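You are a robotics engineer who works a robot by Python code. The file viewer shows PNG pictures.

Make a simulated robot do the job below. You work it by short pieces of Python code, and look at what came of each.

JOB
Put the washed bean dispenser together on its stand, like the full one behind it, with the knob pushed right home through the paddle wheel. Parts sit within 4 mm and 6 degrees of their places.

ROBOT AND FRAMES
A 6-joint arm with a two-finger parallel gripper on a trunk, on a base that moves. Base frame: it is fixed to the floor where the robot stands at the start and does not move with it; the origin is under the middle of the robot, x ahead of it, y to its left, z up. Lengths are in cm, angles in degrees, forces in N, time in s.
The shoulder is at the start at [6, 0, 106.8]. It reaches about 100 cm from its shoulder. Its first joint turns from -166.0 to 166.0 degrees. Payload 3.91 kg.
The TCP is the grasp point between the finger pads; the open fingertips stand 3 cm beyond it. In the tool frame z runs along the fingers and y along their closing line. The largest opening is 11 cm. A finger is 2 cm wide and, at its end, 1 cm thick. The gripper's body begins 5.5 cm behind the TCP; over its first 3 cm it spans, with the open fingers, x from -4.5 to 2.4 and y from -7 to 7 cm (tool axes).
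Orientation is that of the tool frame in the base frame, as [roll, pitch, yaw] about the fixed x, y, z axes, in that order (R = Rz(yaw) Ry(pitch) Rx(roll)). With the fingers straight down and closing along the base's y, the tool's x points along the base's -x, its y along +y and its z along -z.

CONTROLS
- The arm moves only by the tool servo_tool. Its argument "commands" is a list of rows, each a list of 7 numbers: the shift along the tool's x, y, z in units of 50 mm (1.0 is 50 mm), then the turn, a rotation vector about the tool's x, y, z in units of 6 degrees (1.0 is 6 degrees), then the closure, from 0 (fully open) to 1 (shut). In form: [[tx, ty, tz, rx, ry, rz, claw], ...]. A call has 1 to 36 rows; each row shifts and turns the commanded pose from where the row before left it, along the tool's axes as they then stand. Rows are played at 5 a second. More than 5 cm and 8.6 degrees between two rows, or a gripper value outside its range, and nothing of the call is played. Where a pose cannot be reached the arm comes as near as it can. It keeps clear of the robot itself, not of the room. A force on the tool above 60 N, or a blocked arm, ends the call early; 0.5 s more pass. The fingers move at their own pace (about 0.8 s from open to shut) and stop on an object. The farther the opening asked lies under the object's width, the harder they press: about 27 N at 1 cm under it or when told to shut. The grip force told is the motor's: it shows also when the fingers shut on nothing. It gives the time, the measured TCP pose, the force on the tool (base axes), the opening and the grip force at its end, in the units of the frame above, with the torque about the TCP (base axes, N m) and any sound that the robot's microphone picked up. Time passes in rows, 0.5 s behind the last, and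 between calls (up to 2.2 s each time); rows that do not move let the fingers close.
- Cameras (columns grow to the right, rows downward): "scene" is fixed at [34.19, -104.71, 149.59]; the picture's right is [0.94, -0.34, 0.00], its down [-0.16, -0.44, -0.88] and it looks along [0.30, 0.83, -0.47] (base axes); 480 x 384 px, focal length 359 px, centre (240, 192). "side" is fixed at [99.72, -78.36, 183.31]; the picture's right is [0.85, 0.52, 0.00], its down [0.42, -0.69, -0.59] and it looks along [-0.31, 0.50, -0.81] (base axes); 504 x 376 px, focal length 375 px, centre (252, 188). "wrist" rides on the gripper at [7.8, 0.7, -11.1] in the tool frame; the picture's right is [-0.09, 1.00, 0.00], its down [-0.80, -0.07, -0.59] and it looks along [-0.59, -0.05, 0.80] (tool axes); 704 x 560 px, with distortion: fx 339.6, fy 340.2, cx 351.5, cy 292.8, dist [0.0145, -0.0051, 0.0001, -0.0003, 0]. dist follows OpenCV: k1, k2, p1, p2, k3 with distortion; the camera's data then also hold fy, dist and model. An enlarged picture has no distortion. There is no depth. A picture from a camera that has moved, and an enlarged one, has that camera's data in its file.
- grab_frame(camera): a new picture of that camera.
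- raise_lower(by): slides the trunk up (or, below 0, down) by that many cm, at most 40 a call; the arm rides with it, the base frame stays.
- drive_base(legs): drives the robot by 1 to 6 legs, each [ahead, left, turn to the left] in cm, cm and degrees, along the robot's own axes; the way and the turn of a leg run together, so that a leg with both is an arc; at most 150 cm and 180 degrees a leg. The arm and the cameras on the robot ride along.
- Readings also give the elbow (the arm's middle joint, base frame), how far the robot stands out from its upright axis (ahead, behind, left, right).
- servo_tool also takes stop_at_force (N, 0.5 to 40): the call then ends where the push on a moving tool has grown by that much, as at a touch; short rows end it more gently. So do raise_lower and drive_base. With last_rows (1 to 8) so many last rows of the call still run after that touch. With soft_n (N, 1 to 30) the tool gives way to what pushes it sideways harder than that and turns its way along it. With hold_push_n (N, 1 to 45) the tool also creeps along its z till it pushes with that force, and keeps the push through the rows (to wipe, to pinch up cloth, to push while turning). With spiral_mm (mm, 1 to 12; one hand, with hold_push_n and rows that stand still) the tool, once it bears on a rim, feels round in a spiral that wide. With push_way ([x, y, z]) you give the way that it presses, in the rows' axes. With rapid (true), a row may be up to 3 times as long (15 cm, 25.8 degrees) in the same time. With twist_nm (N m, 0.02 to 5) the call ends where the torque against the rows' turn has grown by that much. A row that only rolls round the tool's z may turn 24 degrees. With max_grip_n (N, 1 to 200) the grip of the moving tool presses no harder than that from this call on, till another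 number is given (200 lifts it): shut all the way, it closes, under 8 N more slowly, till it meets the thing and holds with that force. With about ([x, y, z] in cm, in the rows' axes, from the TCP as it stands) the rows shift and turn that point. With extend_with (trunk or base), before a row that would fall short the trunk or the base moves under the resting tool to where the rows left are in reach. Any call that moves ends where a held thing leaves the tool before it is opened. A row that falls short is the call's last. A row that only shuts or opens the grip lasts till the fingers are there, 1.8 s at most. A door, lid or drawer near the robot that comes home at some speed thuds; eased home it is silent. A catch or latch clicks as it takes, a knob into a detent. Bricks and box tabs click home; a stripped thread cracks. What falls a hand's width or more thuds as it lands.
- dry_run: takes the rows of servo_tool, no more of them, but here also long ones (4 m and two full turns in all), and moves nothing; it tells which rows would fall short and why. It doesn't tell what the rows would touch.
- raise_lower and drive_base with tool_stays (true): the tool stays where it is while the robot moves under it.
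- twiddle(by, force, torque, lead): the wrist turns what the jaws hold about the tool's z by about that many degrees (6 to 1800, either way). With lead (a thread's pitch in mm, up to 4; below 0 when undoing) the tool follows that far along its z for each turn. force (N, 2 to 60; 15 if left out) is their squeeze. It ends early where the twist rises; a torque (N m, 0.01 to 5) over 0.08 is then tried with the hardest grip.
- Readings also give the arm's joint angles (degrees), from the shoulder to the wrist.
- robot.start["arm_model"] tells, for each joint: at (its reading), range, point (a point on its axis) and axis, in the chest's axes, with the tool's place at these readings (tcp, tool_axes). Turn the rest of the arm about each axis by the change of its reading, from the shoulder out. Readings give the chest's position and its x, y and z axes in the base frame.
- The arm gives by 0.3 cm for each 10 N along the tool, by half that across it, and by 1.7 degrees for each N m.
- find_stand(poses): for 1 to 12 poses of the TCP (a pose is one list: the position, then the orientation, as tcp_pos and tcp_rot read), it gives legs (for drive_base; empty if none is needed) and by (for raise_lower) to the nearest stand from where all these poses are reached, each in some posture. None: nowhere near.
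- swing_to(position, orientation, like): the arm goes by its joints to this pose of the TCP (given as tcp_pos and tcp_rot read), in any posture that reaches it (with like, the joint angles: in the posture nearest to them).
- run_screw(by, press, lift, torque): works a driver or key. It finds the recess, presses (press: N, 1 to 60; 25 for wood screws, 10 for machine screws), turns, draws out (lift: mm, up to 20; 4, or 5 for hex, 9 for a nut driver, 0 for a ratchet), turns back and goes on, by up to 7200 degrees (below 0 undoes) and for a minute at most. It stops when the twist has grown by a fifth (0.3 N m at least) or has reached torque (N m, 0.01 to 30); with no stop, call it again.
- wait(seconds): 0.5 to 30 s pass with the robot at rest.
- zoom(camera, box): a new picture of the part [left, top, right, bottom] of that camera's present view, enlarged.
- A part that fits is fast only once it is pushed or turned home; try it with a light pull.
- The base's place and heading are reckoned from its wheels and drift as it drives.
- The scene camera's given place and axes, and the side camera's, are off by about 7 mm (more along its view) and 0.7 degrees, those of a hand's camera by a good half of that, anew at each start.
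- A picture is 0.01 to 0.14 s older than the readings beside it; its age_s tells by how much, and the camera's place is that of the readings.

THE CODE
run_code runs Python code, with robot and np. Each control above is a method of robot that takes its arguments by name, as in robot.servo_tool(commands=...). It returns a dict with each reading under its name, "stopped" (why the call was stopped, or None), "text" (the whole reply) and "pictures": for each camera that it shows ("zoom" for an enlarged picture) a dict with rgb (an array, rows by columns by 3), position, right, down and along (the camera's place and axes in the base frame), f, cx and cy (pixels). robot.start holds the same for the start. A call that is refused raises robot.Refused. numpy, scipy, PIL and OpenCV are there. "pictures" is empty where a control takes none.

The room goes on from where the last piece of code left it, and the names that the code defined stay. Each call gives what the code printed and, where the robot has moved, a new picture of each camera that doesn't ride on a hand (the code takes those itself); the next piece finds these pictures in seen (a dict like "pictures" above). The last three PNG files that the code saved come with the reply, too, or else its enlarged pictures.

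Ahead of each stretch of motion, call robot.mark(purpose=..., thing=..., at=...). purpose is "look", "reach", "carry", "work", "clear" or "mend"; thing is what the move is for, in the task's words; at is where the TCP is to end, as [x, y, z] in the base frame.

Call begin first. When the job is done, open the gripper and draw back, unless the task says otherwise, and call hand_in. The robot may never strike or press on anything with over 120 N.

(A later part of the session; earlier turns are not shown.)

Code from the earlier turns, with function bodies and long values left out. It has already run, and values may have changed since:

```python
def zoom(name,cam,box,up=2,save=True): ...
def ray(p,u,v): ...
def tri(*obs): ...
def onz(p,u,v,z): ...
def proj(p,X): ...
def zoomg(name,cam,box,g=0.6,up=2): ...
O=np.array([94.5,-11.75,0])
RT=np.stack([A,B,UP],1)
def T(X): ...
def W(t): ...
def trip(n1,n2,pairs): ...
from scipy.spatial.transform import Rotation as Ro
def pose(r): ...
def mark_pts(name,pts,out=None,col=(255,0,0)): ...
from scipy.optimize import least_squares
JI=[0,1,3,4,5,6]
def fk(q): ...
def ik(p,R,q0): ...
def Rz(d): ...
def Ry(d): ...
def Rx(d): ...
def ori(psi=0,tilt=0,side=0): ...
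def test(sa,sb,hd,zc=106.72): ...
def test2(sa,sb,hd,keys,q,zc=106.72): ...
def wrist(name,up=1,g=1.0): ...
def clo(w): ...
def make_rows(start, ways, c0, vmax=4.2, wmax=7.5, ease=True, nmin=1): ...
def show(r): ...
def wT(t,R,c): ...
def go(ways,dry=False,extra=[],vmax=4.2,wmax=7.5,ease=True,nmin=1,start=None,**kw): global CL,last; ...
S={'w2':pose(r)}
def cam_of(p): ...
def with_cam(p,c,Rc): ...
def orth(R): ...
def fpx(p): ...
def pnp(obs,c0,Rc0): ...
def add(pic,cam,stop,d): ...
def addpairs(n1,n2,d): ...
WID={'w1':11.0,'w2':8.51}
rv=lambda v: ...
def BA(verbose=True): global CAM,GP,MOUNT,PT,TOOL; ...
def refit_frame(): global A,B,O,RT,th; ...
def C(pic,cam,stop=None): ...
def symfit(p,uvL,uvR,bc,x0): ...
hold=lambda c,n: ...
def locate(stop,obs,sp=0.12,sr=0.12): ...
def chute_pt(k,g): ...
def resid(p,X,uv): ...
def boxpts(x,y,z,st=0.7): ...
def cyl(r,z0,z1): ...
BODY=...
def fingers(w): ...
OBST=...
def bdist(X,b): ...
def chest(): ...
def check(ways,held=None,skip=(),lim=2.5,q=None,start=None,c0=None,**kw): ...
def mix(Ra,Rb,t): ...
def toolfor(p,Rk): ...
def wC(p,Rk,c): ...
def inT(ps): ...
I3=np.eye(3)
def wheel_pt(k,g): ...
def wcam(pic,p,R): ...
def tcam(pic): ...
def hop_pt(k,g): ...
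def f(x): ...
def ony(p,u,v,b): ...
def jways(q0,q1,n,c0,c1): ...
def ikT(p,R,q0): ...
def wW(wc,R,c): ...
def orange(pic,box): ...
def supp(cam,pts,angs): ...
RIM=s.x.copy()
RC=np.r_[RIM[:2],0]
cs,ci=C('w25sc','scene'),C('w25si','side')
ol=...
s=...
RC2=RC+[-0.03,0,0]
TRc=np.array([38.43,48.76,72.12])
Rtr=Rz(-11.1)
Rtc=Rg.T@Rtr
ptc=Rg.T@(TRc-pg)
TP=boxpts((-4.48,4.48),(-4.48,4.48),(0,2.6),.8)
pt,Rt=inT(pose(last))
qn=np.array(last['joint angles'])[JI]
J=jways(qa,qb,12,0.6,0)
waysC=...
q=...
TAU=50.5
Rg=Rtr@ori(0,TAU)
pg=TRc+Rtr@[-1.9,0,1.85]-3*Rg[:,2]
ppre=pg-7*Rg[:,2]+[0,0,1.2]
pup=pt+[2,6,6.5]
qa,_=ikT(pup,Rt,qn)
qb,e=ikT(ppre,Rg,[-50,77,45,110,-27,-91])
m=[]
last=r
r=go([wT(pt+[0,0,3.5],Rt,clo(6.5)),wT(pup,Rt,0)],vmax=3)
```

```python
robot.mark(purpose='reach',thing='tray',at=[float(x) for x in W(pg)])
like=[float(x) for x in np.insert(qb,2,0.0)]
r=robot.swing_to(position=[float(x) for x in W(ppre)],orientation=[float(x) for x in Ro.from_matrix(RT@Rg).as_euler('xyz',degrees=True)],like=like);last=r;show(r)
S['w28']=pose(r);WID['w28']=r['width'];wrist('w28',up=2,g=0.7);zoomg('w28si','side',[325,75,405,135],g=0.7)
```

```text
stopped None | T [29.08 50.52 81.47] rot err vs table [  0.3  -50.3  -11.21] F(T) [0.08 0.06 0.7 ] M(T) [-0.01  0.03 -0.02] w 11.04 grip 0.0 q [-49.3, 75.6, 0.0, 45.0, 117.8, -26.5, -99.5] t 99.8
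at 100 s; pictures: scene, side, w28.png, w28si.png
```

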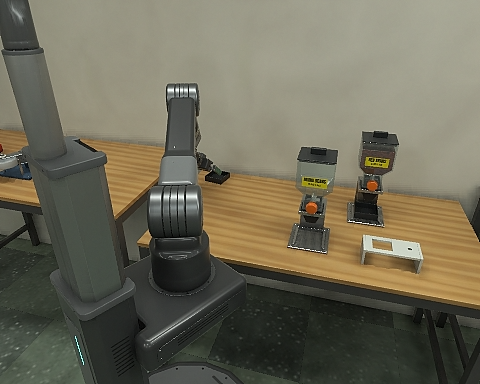

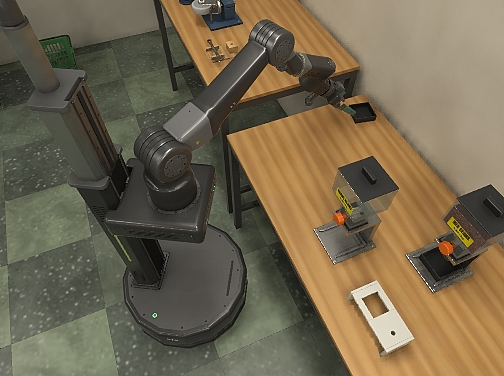

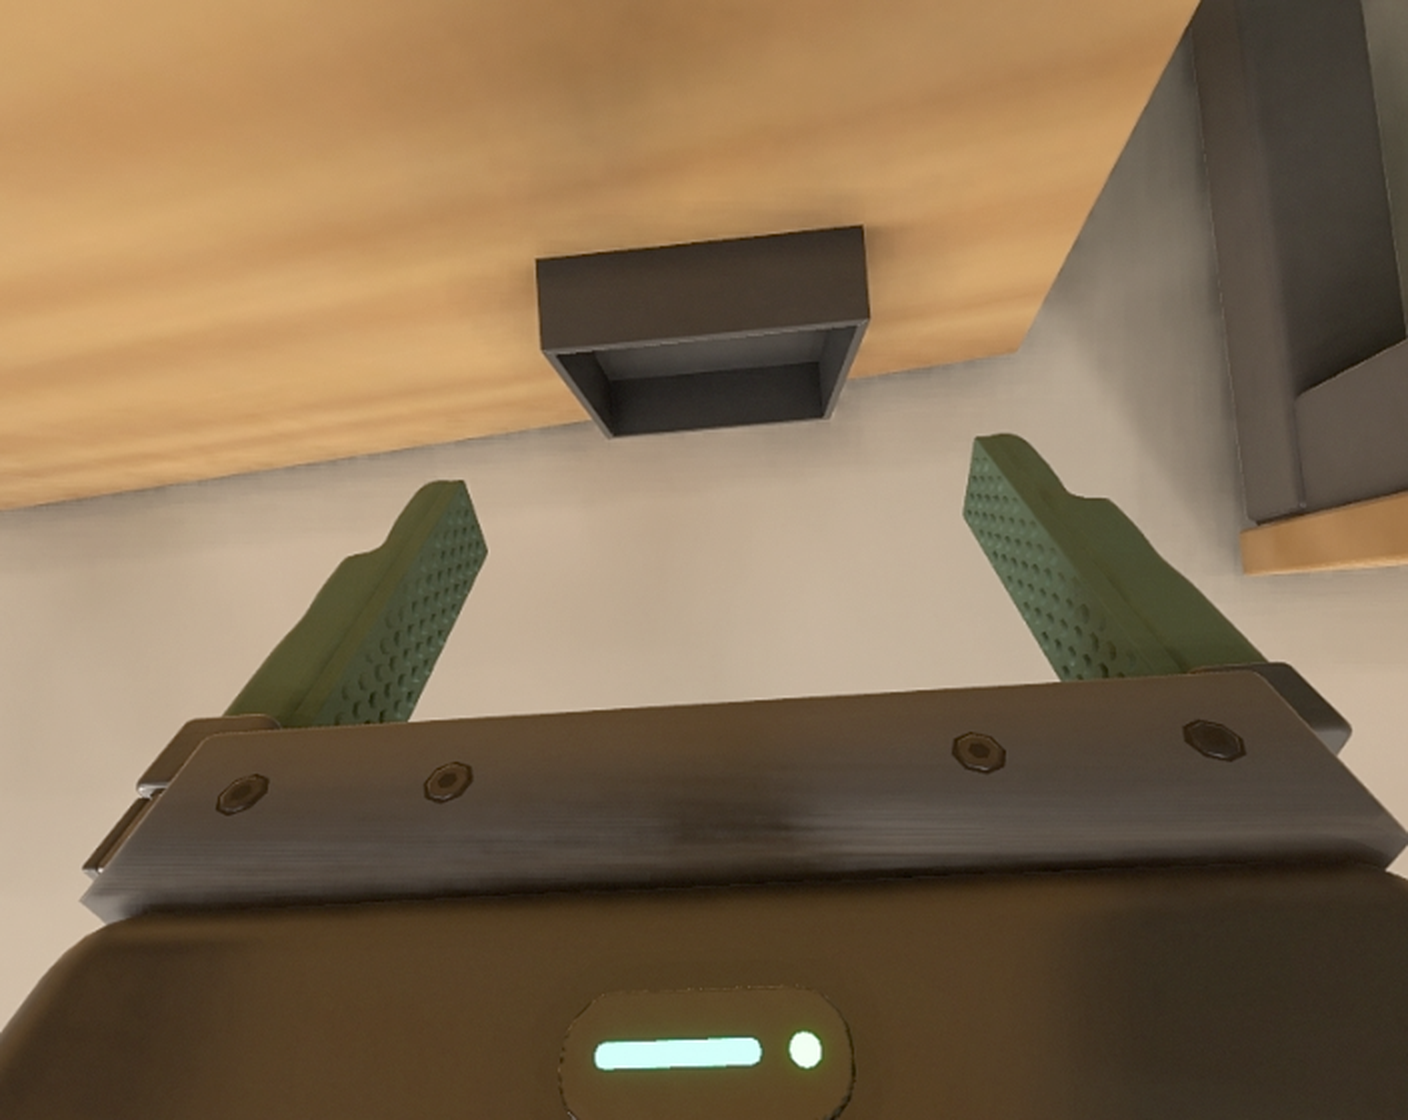

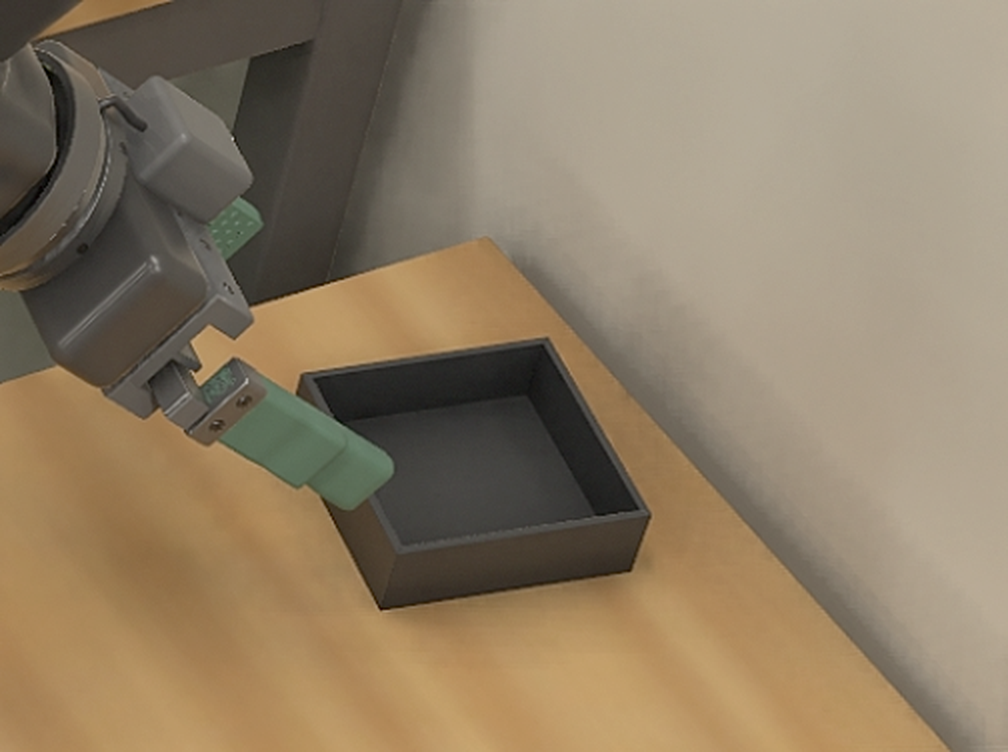

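```python
o={'t_FLb':(863,225),'t_FRb':(535,260),'t_FL':(870,317),'t_FR':(542,350),'t_BL':(831,418),'t_BR':(610,438)}
locate('w28',[('w28',k,uv) for k,uv in o.items()],sp=0.2)
robot.mark(purpose='reach',thing='tray',at=[float(x) for x in W(pg)])
r=go([wT(pg,Rg,0)],start=TOOL['w28'],vmax=1.8,extra=hold(clo(10.2),1)+hold(1.0,1))
S['w29']=pose(r);WID['w29']=r['width'];wrist('w29',up=2,g=0.7);zoomg('w29si','side',[325,80,395,133],g=0.7)
```

```text
w28 tool T [29.07 50.69 81.64] rot [  0.39 -50.36 -11.4 ] vs reading [-0.01  0.17  0.17] res 0.06
stopped None | T [34.13 49.55 75.9 ] rot err vs table [ -0.6  -50.4  -10.81] F(T) [0.22 0.04 1.  ] M(T) [ 0.05  0.03 -0.06] w 8.88 grip 26.8 q [-46.6, 86.6, 0.0, 29.9, 125.7, -27.2, -110.1] t 102.5
  > mean force: [-0.11, 0.27, 1.2]
  > joints allow a turn about the tool's z of: [280.0, -60.0]
  miss [-0.16 -0.02  0.02] [-0.36  0.17 -0.17] 8 rows
at 103 s; pictures: scene, side, w29.png, w29si.png
```

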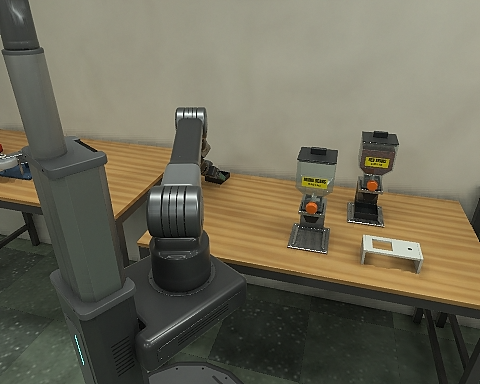

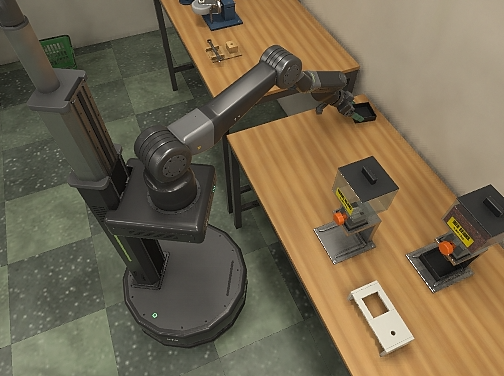

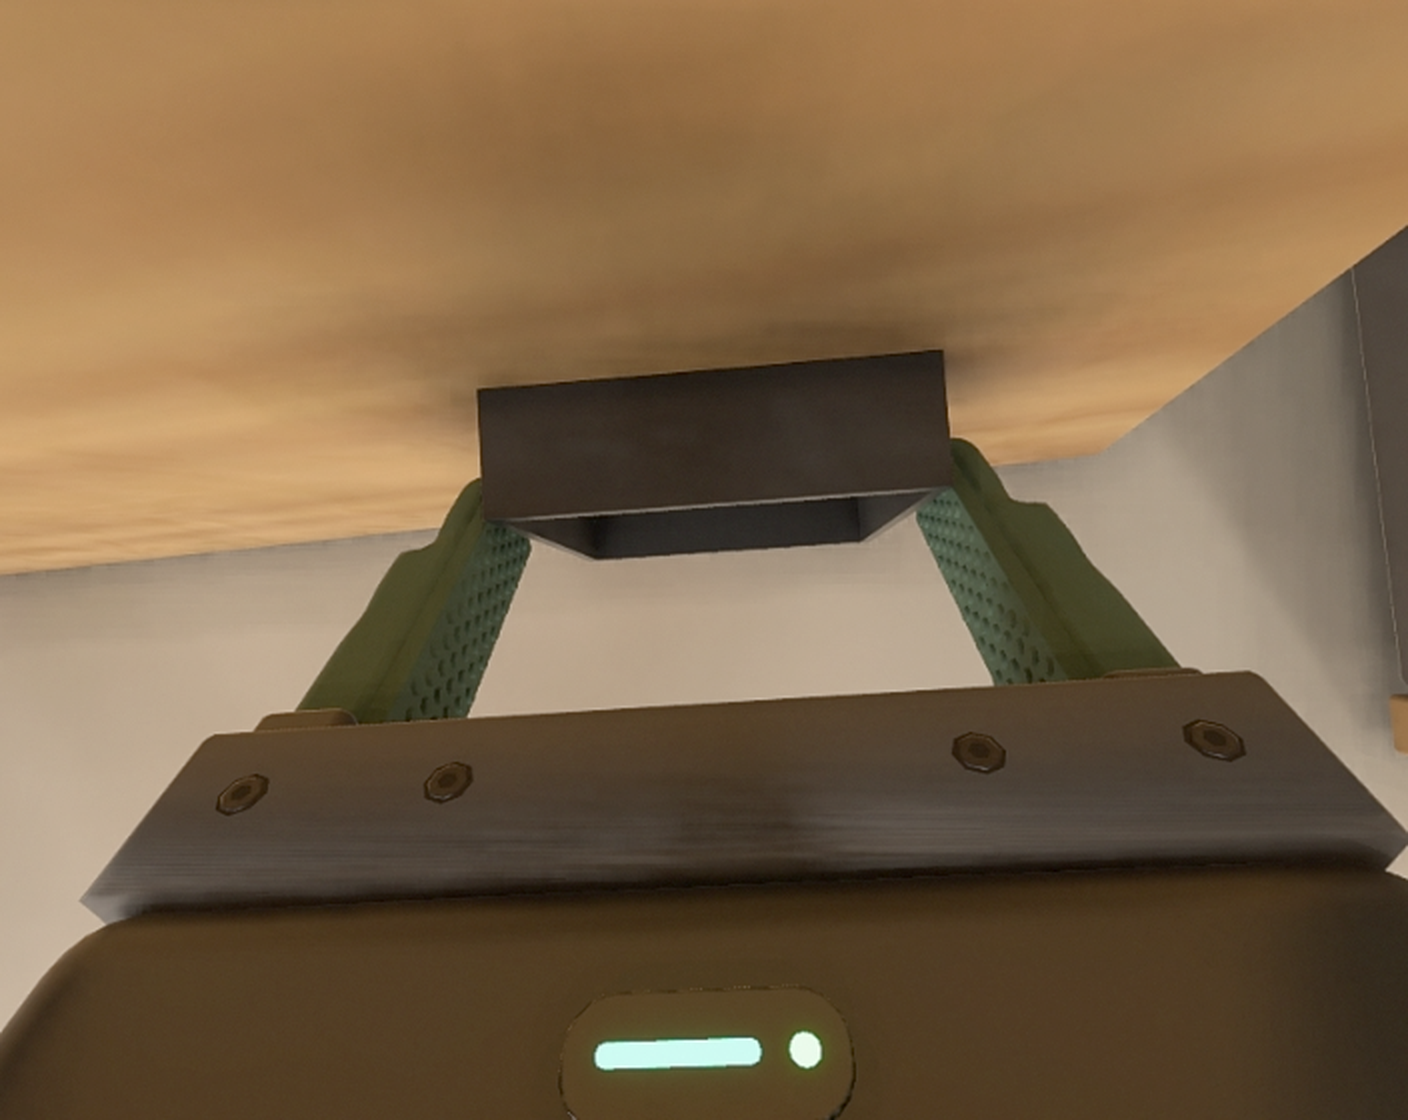

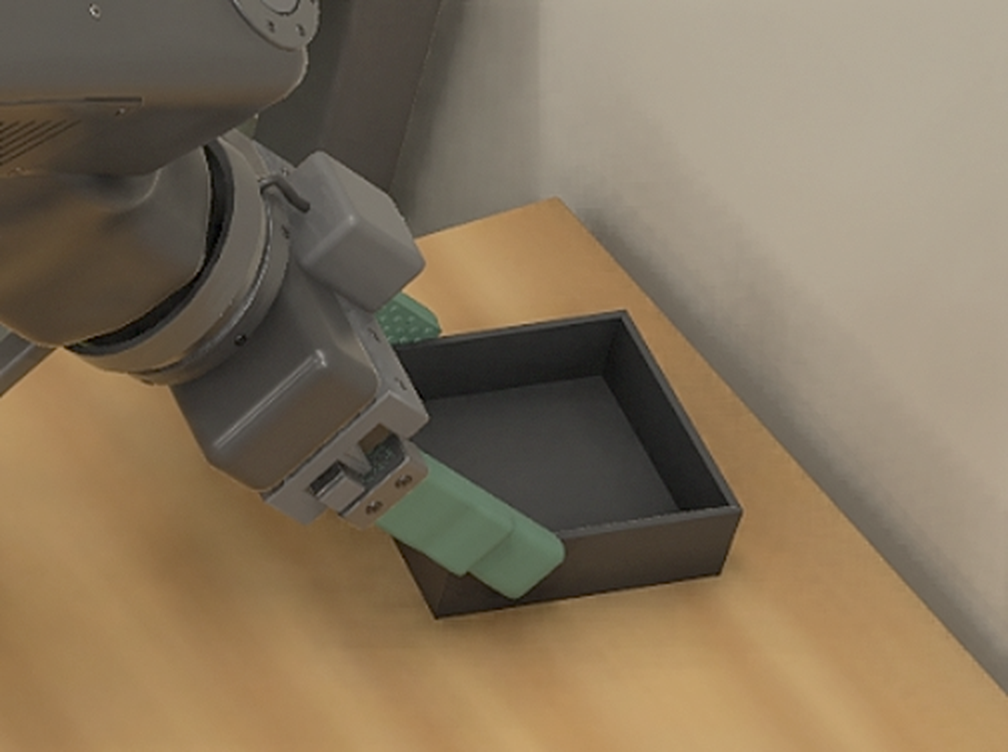

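```python
tc=tcam('w29');ot=[((-1,1,0),(943,349)),((-1,-1,0),(477,389)),((-1,1,1),(953,484)),((-1,-1,1),(484,518)),((1,1,1),(863,541)),((1,-1,1),(596,559))]
R00=ori(0,TAU).T;tp_=lambda k:np.array([4.5*k[0],4.5*k[1],2.6*k[2]])
s=least_squares(lambda x:np.concatenate([resid(tc,x[:3]+rv(x[3:])@R00@tp_(k),uv) for k,uv in ot]),np.r_[Rg.T@(TRc-pg),0,0,0]);print(s.x,Rg.T@(TRc-pg),np.abs(s.fun).max())
ptc=s.x[:3];Rtc=rv(s.x[3:])@R00
pt,Rt=inT(pose(last));print('tray now',pt+Rt@ptc,Ro.from_matrix(Rt@Rtc).as_rotvec(degrees=True))
waysC=[wC(TRc+[-0.7,0,2.5],Rtr,1),wC((25,43,78.5),Rz(-10),1),wC((2,27,79.5),Rz(-5),1),wC((-11,10,77),Rz(-1),1),wC((-12.3,1.5,74.8),I3,1),wC((-11.6,0,73.7),I3,1)]
q=check(waysC,held=(TP@Rtc.T+ptc,9),skip=('tray',),vmax=3,wmax=6,lim=3)
txt=robot.dry_run(commands=make_rows(pose(last),waysC,1,3,6))['text'];print(txt)
```

```text
[ 0.24  0.02  6.02 -0.39  0.1   0.19] [ 0.22 -0.    5.64] 0.15502801955389167
tray now [38.53 48.67 71.88] [  0.03   0.19 -11.08]
28 rows; close: {('cam', 'table'): (2.74, 0), ('fing', 'table'): (1.97, 0), ('held', 'table'): (0.66, 0), ('held', 'railL'): (0.84, 27), ('held', 'base'): (0.8, 27), ('held', 'railR'): (0.84, 27)} 
  q end [ 24.  70. 121. -47. -58. -11.] max step [ 9.  4.  8. 10.  5. 10.] min|J5| 23.0 ik err 0.0
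every row is in reach
at 103 s; pictures: scene, side
```

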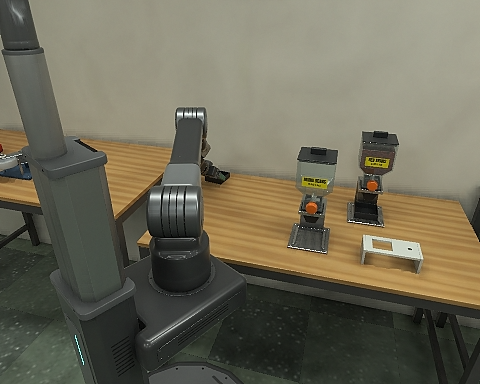

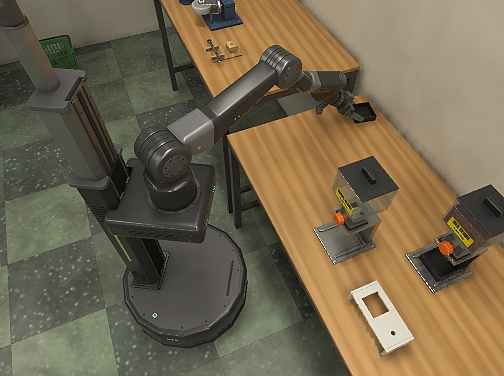

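```python
robot.mark(purpose='carry',thing='tray',at=[float(x) for x in wC((0.1,0,72.9),I3,1)[0]])
r=go(waysC,vmax=3,wmax=6);S['w30']=pose(r);WID['w30']=r['width'];wrist('w30',up=2,g=0.7);zoomg('w30sc','scene',[275,215,340,275],g=0.7);zoomg('w30si','side',[290,210,370,275],g=0.7)
```

```text
stopped None | T [-15.82  -0.37  77.26] rot err vs table [ -0.1  -50.8    0.19] F(T) [-0.57 -0.91 -0.5 ] M(T) [-0.01  0.01  0.  ] w 8.88 grip 27.1 q [23.9, 70.8, 0.0, 119.8, -47.4, -57.7, -10.2] t 109.1
  > joints allow a turn about the tool's z of: [180.0, -160.0]
  miss [ 0.27 -0.39 -0.45] [ 0.33 -0.2   0.3 ] 28 rows
at 109 s; pictures: scene, side, w30.png, w30sc.png, w30si.png
```

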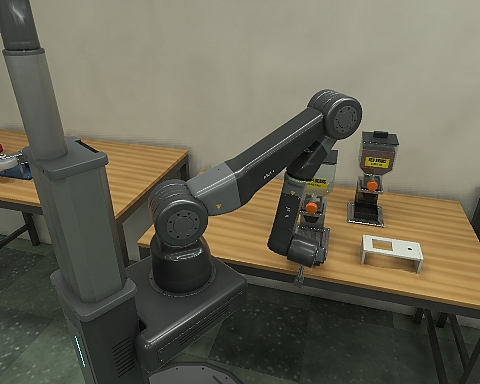

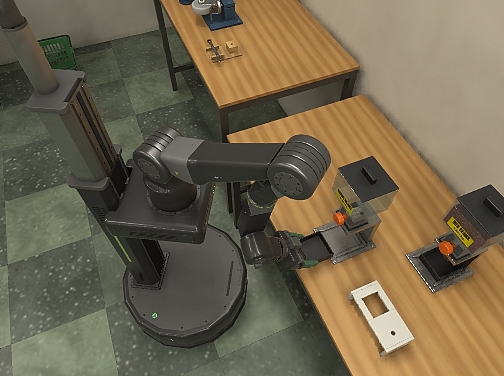

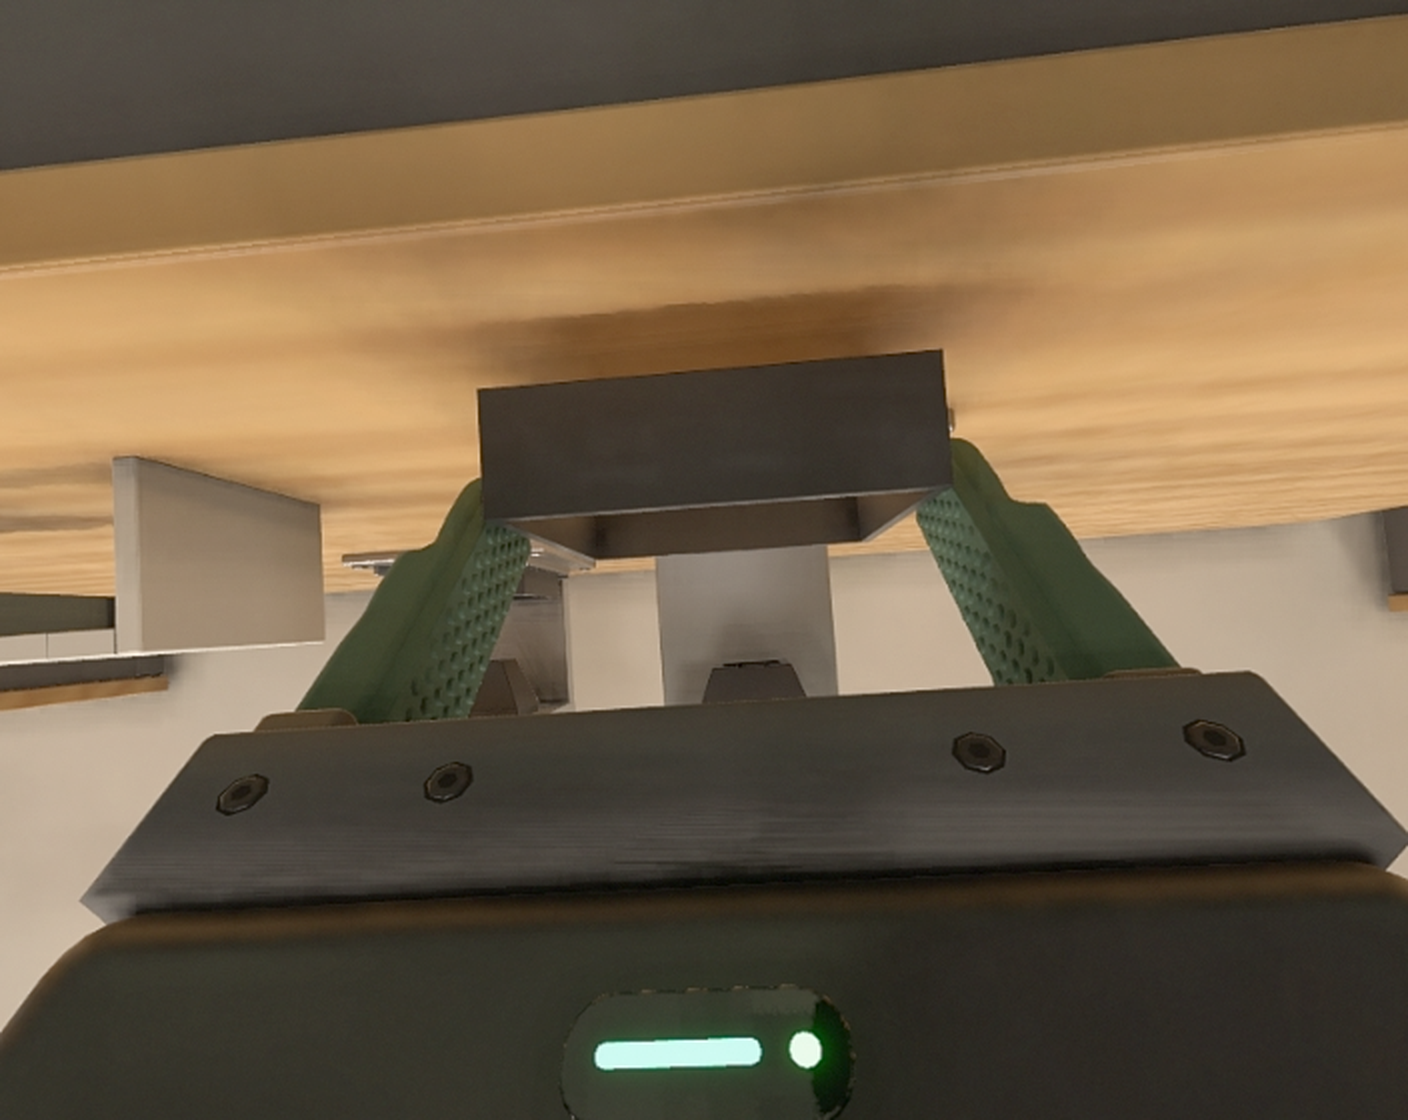

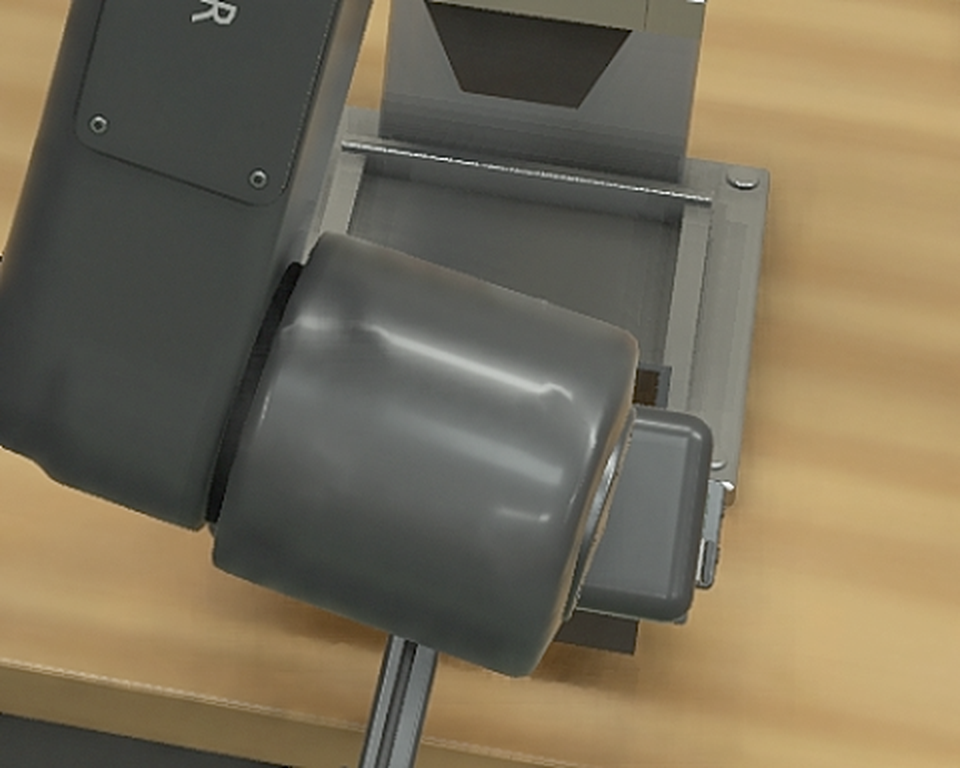

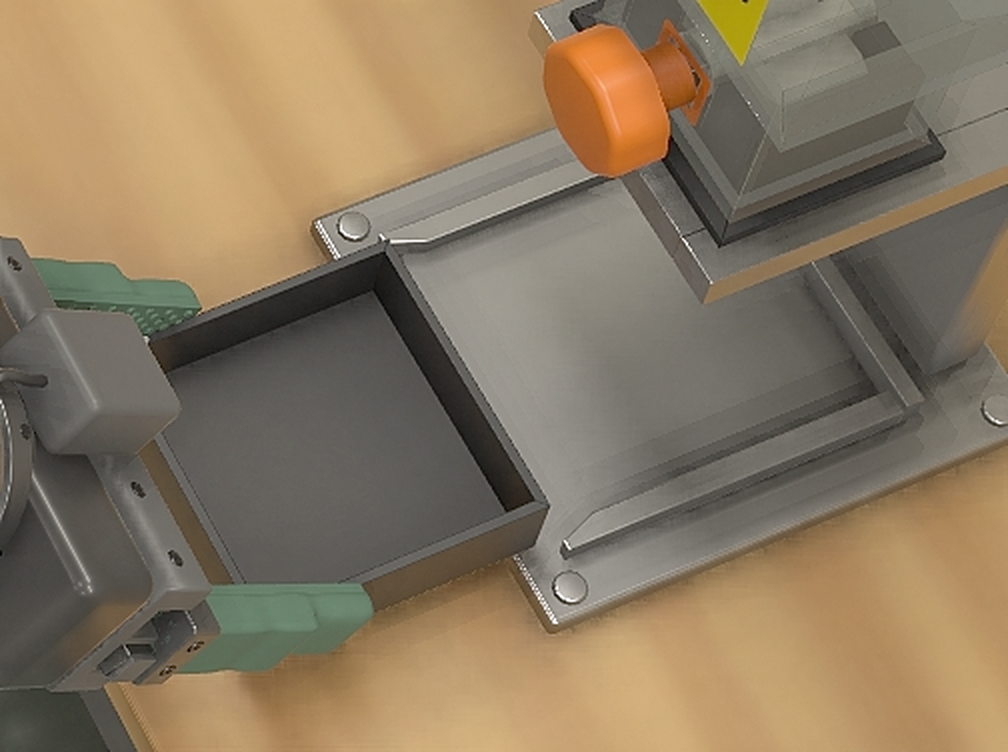

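```python
cs,ci=C('w30sc','scene'),C('w30si','side');pt,Rt=inT(S['w30'])
of=[(ci,(1,1,1),(386,243)),(ci,(1,-1,1),(549,503)),(ci,(1,-1,0),(535,544)),(cs,(1,-1,1),(671,366)),(cs,(-1,-1,0),(635,654))]
os_=[((-9.48,-18.76,72.12),(113,457)),((-9.48,-18.02,72.12),(134,457)),((-0.55,-18.02,72.12),(320,504)),(T(PT['rk_BL']),(325,640)),(T(PT['rk_FL']),(140,652))]
def f(x):
    p,R=pt+x[6:9],rv(x[9:12])@Rt;Rk=rv(x[3:6]);cw=wcam('w30',p,R);g=lambda k:x[:3]+Rk@[x[12]*k[0],x[13]*k[1],x[14]*k[2]]
    return np.concatenate([resid(cw,g(k),uv)/0.04 for k,uv in ot]+[resid(c_,g(k),uv)/0.04 for c_,k,uv in of]+[resid(cw,np.array(X),uv)/0.07 for X,uv in os_]+[x[6:9]/0.12,x[9:12]/0.15,(x[12:]-[4.48,4.48,2.6])/0.05])
s=least_squares(f,np.r_[-11.4,-.4,73.3,np.zeros(9),4.5,4.5,2.6],loss='soft_l1');x=s.x;print('tray',x[:6],'tool d',x[6:12],'size',x[12:],np.abs(s.fun).max())
pt,Rt=pt+x[6:9],rv(x[9:12])@Rt;TOOL['w30']=(W(pt),RT@Rt);ptc=Rt.T@(x[:3]-pt);Rtc=Rt.T@rv(x[3:6]);print(ptc)
print('full tray centre',(T(PT['f_trFL'])+T(PT['f_trBR']))/2-[22.98,-19.99,0])
print('rails',onz(ci,437,240,73.5),onz(ci,592,513,73.5),onz(ci,353,225,72.98),onz(ci,570,586,72.98))
waysC=[wC((-8.5,0.02,73.2),I3,1),wC((-0.6,0.02,73.15),I3,1),wC((0.05,0.02,73.1),I3,1)]
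q=check(waysC,held=(TP@Rtc.T+ptc,9),skip=('tray',),start=TOOL['w30'],vmax=0.9,lim=2.5)
```

```text
tray [-11.57  -0.45  73.48   0.3   -0.24   0.79] tool d [ 0.01 -0.14  0.11 -0.03 -0.05  0.04] size [4.51 4.43 2.54] 4.94387280772135
[0.34 0.05 5.74]
full tray centre [ 0.11  0.   75.48]
rails [-4.73  4.64 73.5 ] [-5.03 -4.65 73.5 ] [-6.53  6.26 72.98] [-6.51 -6.15 72.98]
15 rows; close: {('held', 'table'): (1.0, 14), ('held', 'base'): (0.2, 14), ('held', 'railL'): (-0.03, 6), ('held', 'railR'): (-0.12, 1), ('fing', 'table'): (2.19, 14), ('fing', 'base'): (1.39, 14), ('fing', 'railL'): (0.74, 14), ('fing', 'railR'): (0.81, 14), ('held', 'stop'): (0.17, 14), ('box', 'knob'): (1.56, 14), ('box', 'plF'): (1.61, 14), ('box', 'plL'): (1.84, 14), ('box', 'plR'): (1.97, 14), ('held', 'column'): (1.67, 14)} 
  q end [  8.  70. 108. -38. -49.   1.] max step [2. 0. 1. 2. 1. 1.] min|J5| 49.0 ik err 0.0
at 109 s; pictures: none, as the robot has not moved
```

```python
print((s.fun[:32]*0.04).reshape(-1,2).T)
pt0,Rt0_=inT(S['w30']);pt,Rt=pt0,Rt0_
def f2(x):
    R=rv(x[9:12])@Rt;Rk=rv(x[3:6]);return np.r_[f(x),np.degrees([R[:,1]@Rk[:,0],R[:,1]@Rk[:,2]])/0.1]
s=least_squares(f2,x,loss='soft_l1');x=s.x;print('tray',x[:6],'tool d',x[6:12],'size',x[12:],np.abs(s.fun).max())
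pt,Rt=pt0+x[6:9],rv(x[9:12])@Rt0_;TOOL['w30']=(W(pt),RT@Rt);ptc=Rt.T@(x[:3]-pt);Rtc=Rt.T@rv(x[3:6]);print(ptc)
waysC=[wC((-10.2,0.0,73.25),I3,1),wC((-0.6,0.0,73.15),I3,1),wC((0.05,0.0,73.1),I3,1)]
q=check(waysC,held=(TP@Rtc.T+ptc,9),skip=('tray',),start=TOOL['w30'],vmax=0.5,lim=2.0)
```

```text
[[-0.03  0.02 -0.01  0.    0.2  -0.07  0.04  0.02 -0.05 -0.03  0.01 -0.03
   0.01  0.01  0.02 -0.  ]
 [-0.01  0.    0.    0.02 -0.01  0.03 -0.04  0.01 -0.    0.03  0.02 -0.
  -0.04  0.01  0.02 -0.01]]
tray [-11.58  -0.45  73.51  -0.06  -0.28   0.27] tool d [-0.03 -0.11  0.12 -0.02 -0.04  0.08] size [4.53 4.43 2.54] 3.1997918161648373
[0.31 0.02 5.76]
25 rows; close: {('held', 'table'): (1.0, 24), ('held', 'base'): (0.2, 24), ('held', 'railL'): (-0.2, 9), ('held', 'railR'): (0.0, 2), ('fing', 'base'): (1.42, 24), ('fing', 'railL'): (0.77, 24), ('fing', 'railR'): (0.77, 24), ('held', 'stop'): (0.17, 24), ('box', 'knob'): (1.58, 24), ('box', 'plF'): (1.64, 24), ('held', 'column'): (1.67, 24), ('box', 'plL'): (1.92, 24), ('box', 'plR'): (1.92, 24)} 
  q end [  9.  70. 108. -39. -49.   1.] max step [1. 0. 1. 1. 0. 1.] min|J5| 49.0 ik err 0.0
at 109 s; pictures: none, as the robot has not moved
```

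```python
_mr=make_rows
def make_rows(start,ways,c0,*a,**k):
    return _mr((T(start[0]),RT.T@start[1]),[(T(w_[0]),RT.T@w_[1],w_[2]) for w_ in ways],c0,*a,**k)
waysC=[wC((-10.2,0.0,73.25),I3,1),wC((-0.6,0.0,73.15),I3,1),wC((0.02,0.0,73.1),I3,1),wC((0.05,0.0,72.8),I3,1)]
q=check(waysC,held=(TP@Rtc.T+ptc,9),skip=('tray',),start=TOOL['w30'],vmax=0.5,lim=0.7)
```

```text
26 rows; close: {('held', 'base'): (-0.1, 25), ('held', 'railR'): (0.04, 2), ('held', 'railL'): (0.12, 25), ('held', 'stop'): (0.17, 25), ('fing', 'railL'): (0.47, 25), ('fing', 'railR'): (0.47, 25)} 
  q end [  9.  71. 108. -39. -49.   1.] max step [1. 0. 1. 1. 0. 1.] min|J5| 49.0 ik err 0.0
at 109 s; pictures: none, as the robot has not moved
```

```python
robot.mark(purpose='carry',thing='tray',at=[float(x) for x in wC((0.05,0,72.9),I3,1)[0]])
waysC=[wC((-10.2,0.02,73.25),I3,1),wC((-0.6,0.0,73.15),I3,1),wC((0.02,0.0,73.1),I3,1),wC((0.05,0.0,72.8),I3,1)]
r=go(waysC,start=TOOL['w30'],vmax=0.5,stop_at_force=4)
S['w31']=pose(r);WID['w31']=r['width'];zoomg('w31sc','scene',[280,205,340,260],g=0.7);zoomg('w31si','side',[305,210,380,270],g=0.7)
pt,Rt=inT(pose(r));print('tray',pt+Rt@ptc)
```

```text
stopped stopped in row 10: the force on the tool changed by as much as was asked; the commanded pose now lies on the row's line, as far along as the tool got | T [-12.25   0.37  77.17] rot err vs table [ -0.6  -50.7   -0.51] F(T) [ 0.06 -2.8   1.  ] M(T) [-0.02  0.03 -0.17] w 8.88 grip 26.5 q [17.1, 70.9, 0.0, 117.4, -41.0, -56.8, -7.5] t 111.6
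  > joints allow a turn about the tool's z of: [180.0, -160.0]
  > stopped in row 10: the force on the tool changed by as much as was asked; the commanded pose now lies on the row's line, as far along as the tool got
  miss [-8.05  0.38  0.47] [-0.35 -0.14 -0.9 ] 26 rows
tray [-7.99  0.29 73.28]
at 112 s; pictures: scene, side, w31sc.png, w31si.png
```

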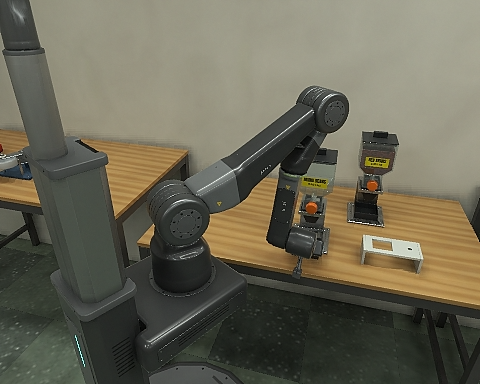

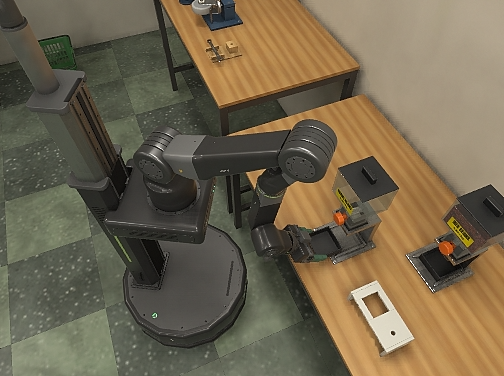

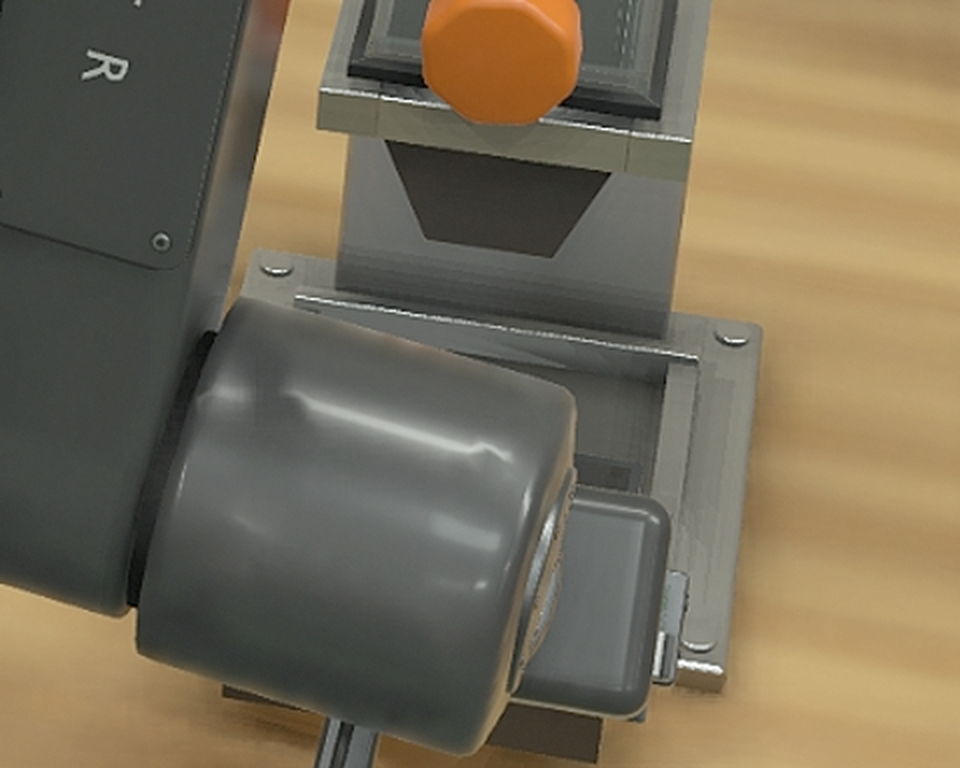

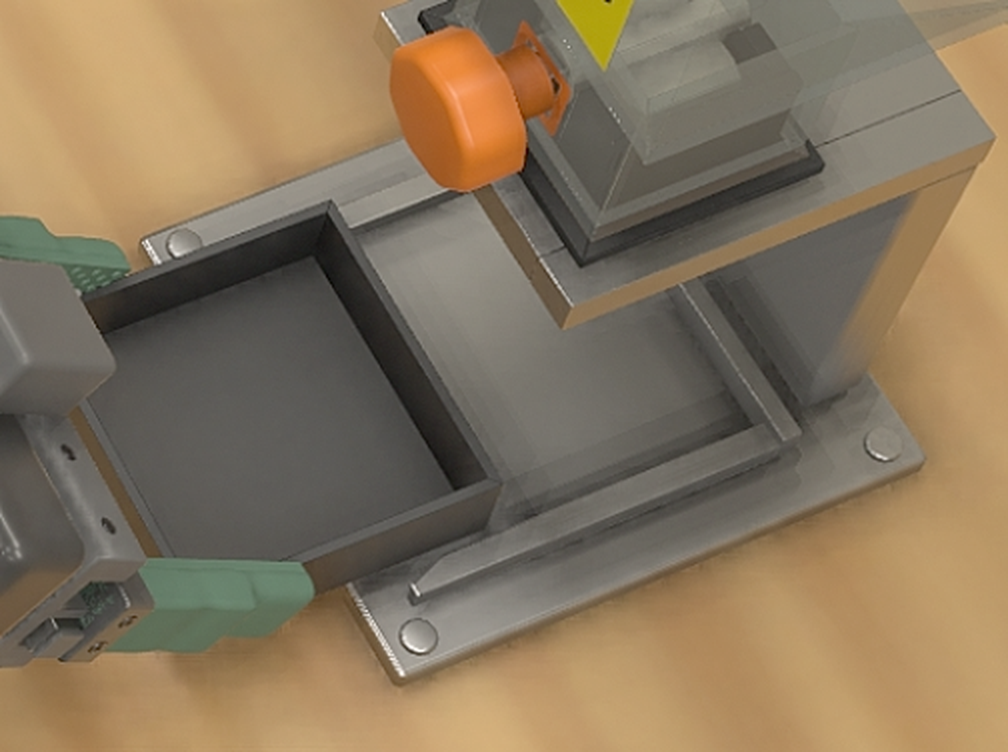

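```python
cs,ci=C('w31sc','scene'),C('w31si','side');SZ=x[12:15].copy()
of=[(ci,(1,1,1),(330,200)),(ci,(1,-1,1),(501,483)),(ci,(1,-1,0),(489,527)),(cs,(1,-1,1),(640,459)),(cs,(-1,-1,0),(599,763)),(cs,(-1,1,0),(222,697))]
s=least_squares(lambda x:np.r_[np.concatenate([resid(c_,x[:3]+rv(x[3:6])@(SZ*k),uv) for c_,k,uv in of]),x[3:5]*0.05],[-8,0.2,73.2,0,0,0]);print(s.x,np.abs(s.fun).max())
pt,Rt=inT(pose(last));print('by reading',pt+Rt@ptc,Ro.from_matrix(Rt@Rtc).as_rotvec(degrees=True))
```

```text
[-8.06  0.16 73.38 -0.16 -0.72 -0.52] 0.10526180470072419
by reading [-7.99  0.29 73.28] [-0.35 -0.14 -0.9 ]
at 112 s; pictures: none, as the robot has not moved
```

```python
ptc=Rt.T@(np.array([-8.04,0.19,73.33])-pt);Rtc=Rt.T@rv([-0.25,-0.35,-0.3])
waysC=[wC((-7,0.0,73.25),I3,1),wC((-0.6,0.0,73.15),I3,1),wC((0.02,0.0,73.08),I3,1),wC((0.05,0.0,72.85),I3,1)]
robot.mark(purpose='carry',thing='tray',at=[float(x) for x in waysC[-1][0]])
r=go(waysC,vmax=0.5,stop_at_force=6)
S['w32']=pose(r);WID['w32']=r['width'];zoomg('w32sc','scene',[280,205,340,260],g=0.7);zoomg('w32si','side',[305,210,380,270],g=0.7)
pt,Rt=inT(pose(r));print('tray',pt+Rt@ptc)
```

```text
stopped stopped in row 18: the force on the tool changed by as much as was asked; the commanded pose now lies on the row's line, as far along as the tool got | T [-4.14  0.12 76.7 ] rot err vs table [ -0.4  -49.9    0.19] F(T) [-1.97 -2.05 -0.9 ] M(T) [-0.13  0.06 -0.04] w 8.88 grip 26.6 q [8.3, 70.1, 0.0, 108.2, -38.0, -48.7, 0.9] t 116.0
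  > joints allow a turn about the tool's z of: [170.0, -170.0]
  > stopped in row 18: the force on the tool changed by as much as was asked; the commanded pose now lies on the row's line, as far along as the tool got
  miss [-0.01 -0.03 -0.02] [-0.12  0.45  0.56] 18 rows
tray [ 0.02  0.01 72.8 ]
at 116 s; pictures: scene, side, w32sc.png, w32si.png
```

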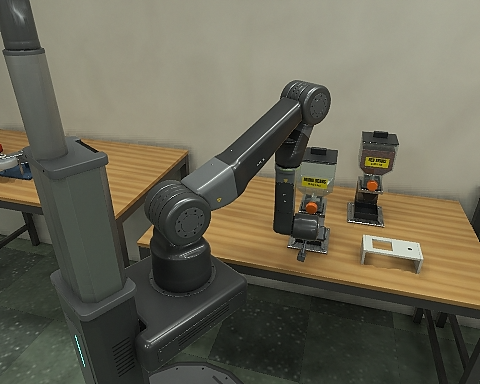

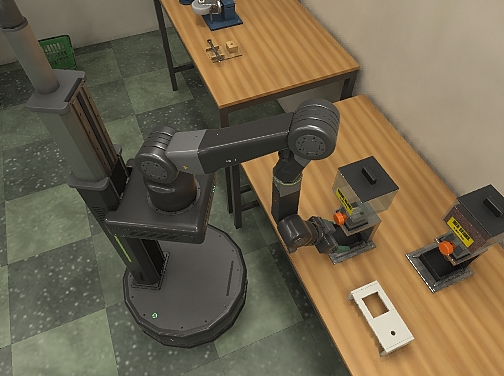

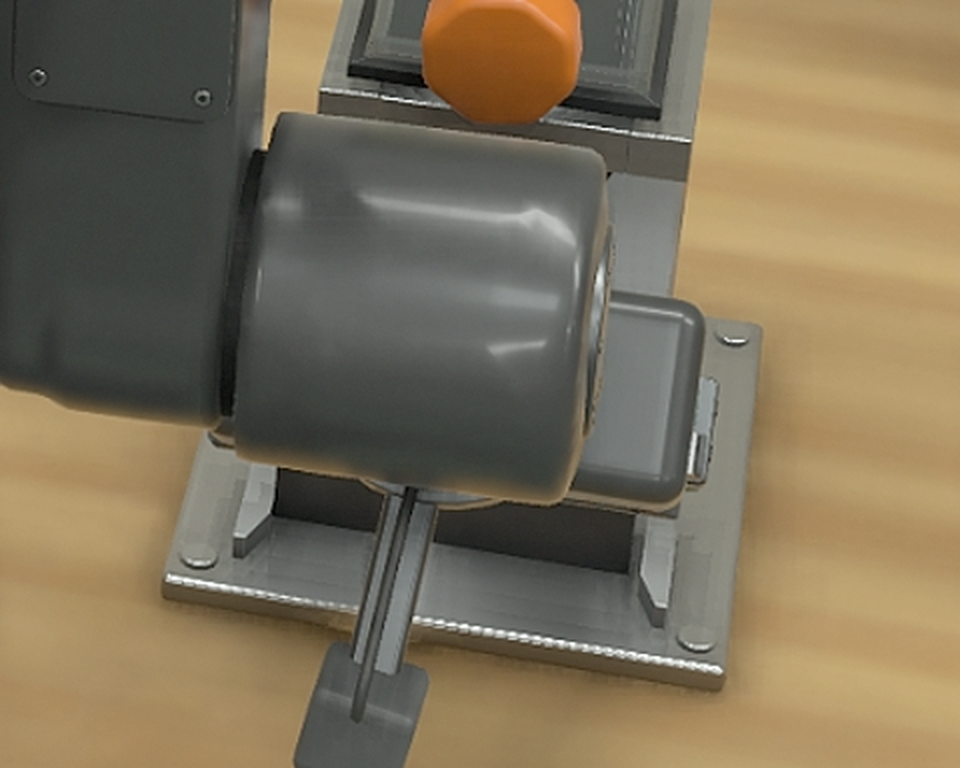

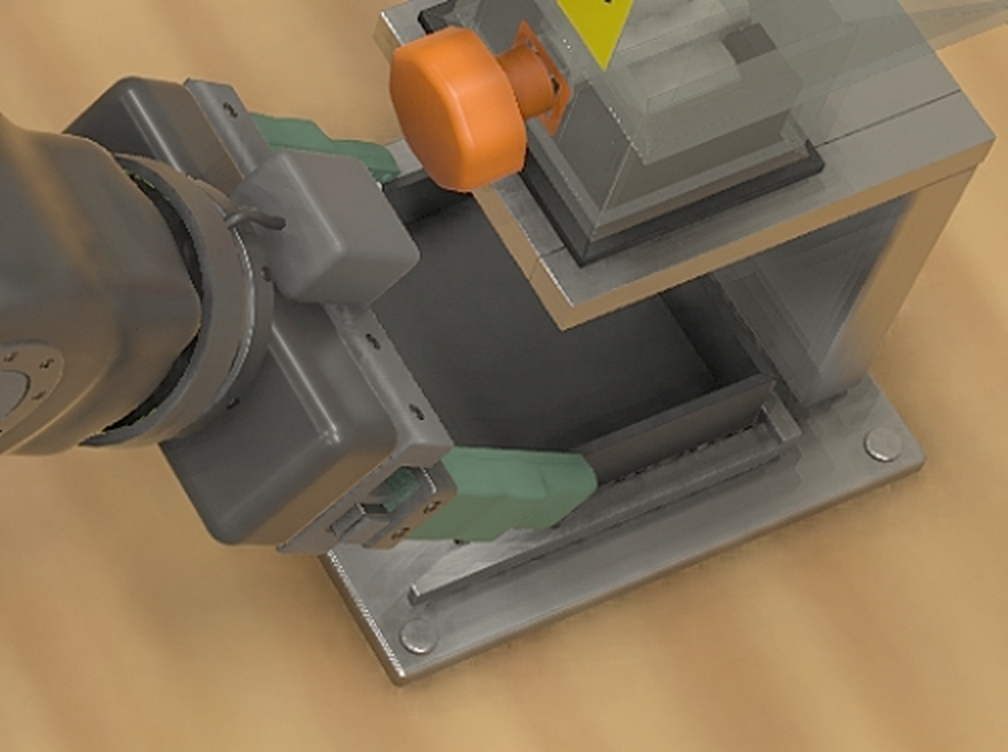

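```python
OBST['tray']=((-4.5,4.6),(-4.5,4.5),(72.9,75.5))
waysE=[wT(pt+[-4.5,0,1.6],Rt,0),wT(pt+[-10,2,5.5],Rt,0),wT((-15,18,88),Rt,0)]
q=check(waysE,c0=clo(10.4),vmax=3,lim=2.0)
txt=robot.dry_run(commands=make_rows(pose(last),waysE,clo(10.4),3))['text'];print(txt)
if 'every row' in txt:
    robot.mark(purpose='clear',thing='tray',at=[float(x) for x in waysE[-1][0]])
    rows=hold(clo(10.4),1)+make_rows(pose(last),waysE,clo(10.4),3)
    r=robot.servo_tool(commands=rows);last=r;CL=0;show(r)
    zoomg('fin_sc','scene',[280,135,400,258],g=0.8);zoomg('fin_si','side',[305,190,395,270],g=0.7);zoomg('fin_sc2','scene',[280,205,340,260],g=0.7)
```

```text
12 rows; close: {('box', 'knob'): (1.99, 0), ('fing', 'base'): (1.28, 0), ('fing', 'railL'): (0.63, 0), ('fing', 'railR'): (0.68, 0), ('fing', 'tray'): (0.68, 0)} 
  q end [-18.  57. 141.  -9. -68.  -4.] max step [8. 2. 4. 8. 3. 2.] min|J5| 50.0 ik err 0.0
every row is in reach
stopped None | T [-15.08  17.87  87.89] rot err vs table [  0.4  -49.9   -0.51] F(T) [ 0.56 -0.09 -0.8 ] M(T) [-0.01  0.    0.  ] w 10.99 grip 0.1 q [-16.8, 57.9, 0.0, 141.0, -10.3, -68.5, -4.0] t 120.0
  > joints allow a turn about the tool's z of: [170.0, -160.0]
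at 120 s; pictures: scene, side, fin_sc.png, fin_si.png, fin_sc2.png
```

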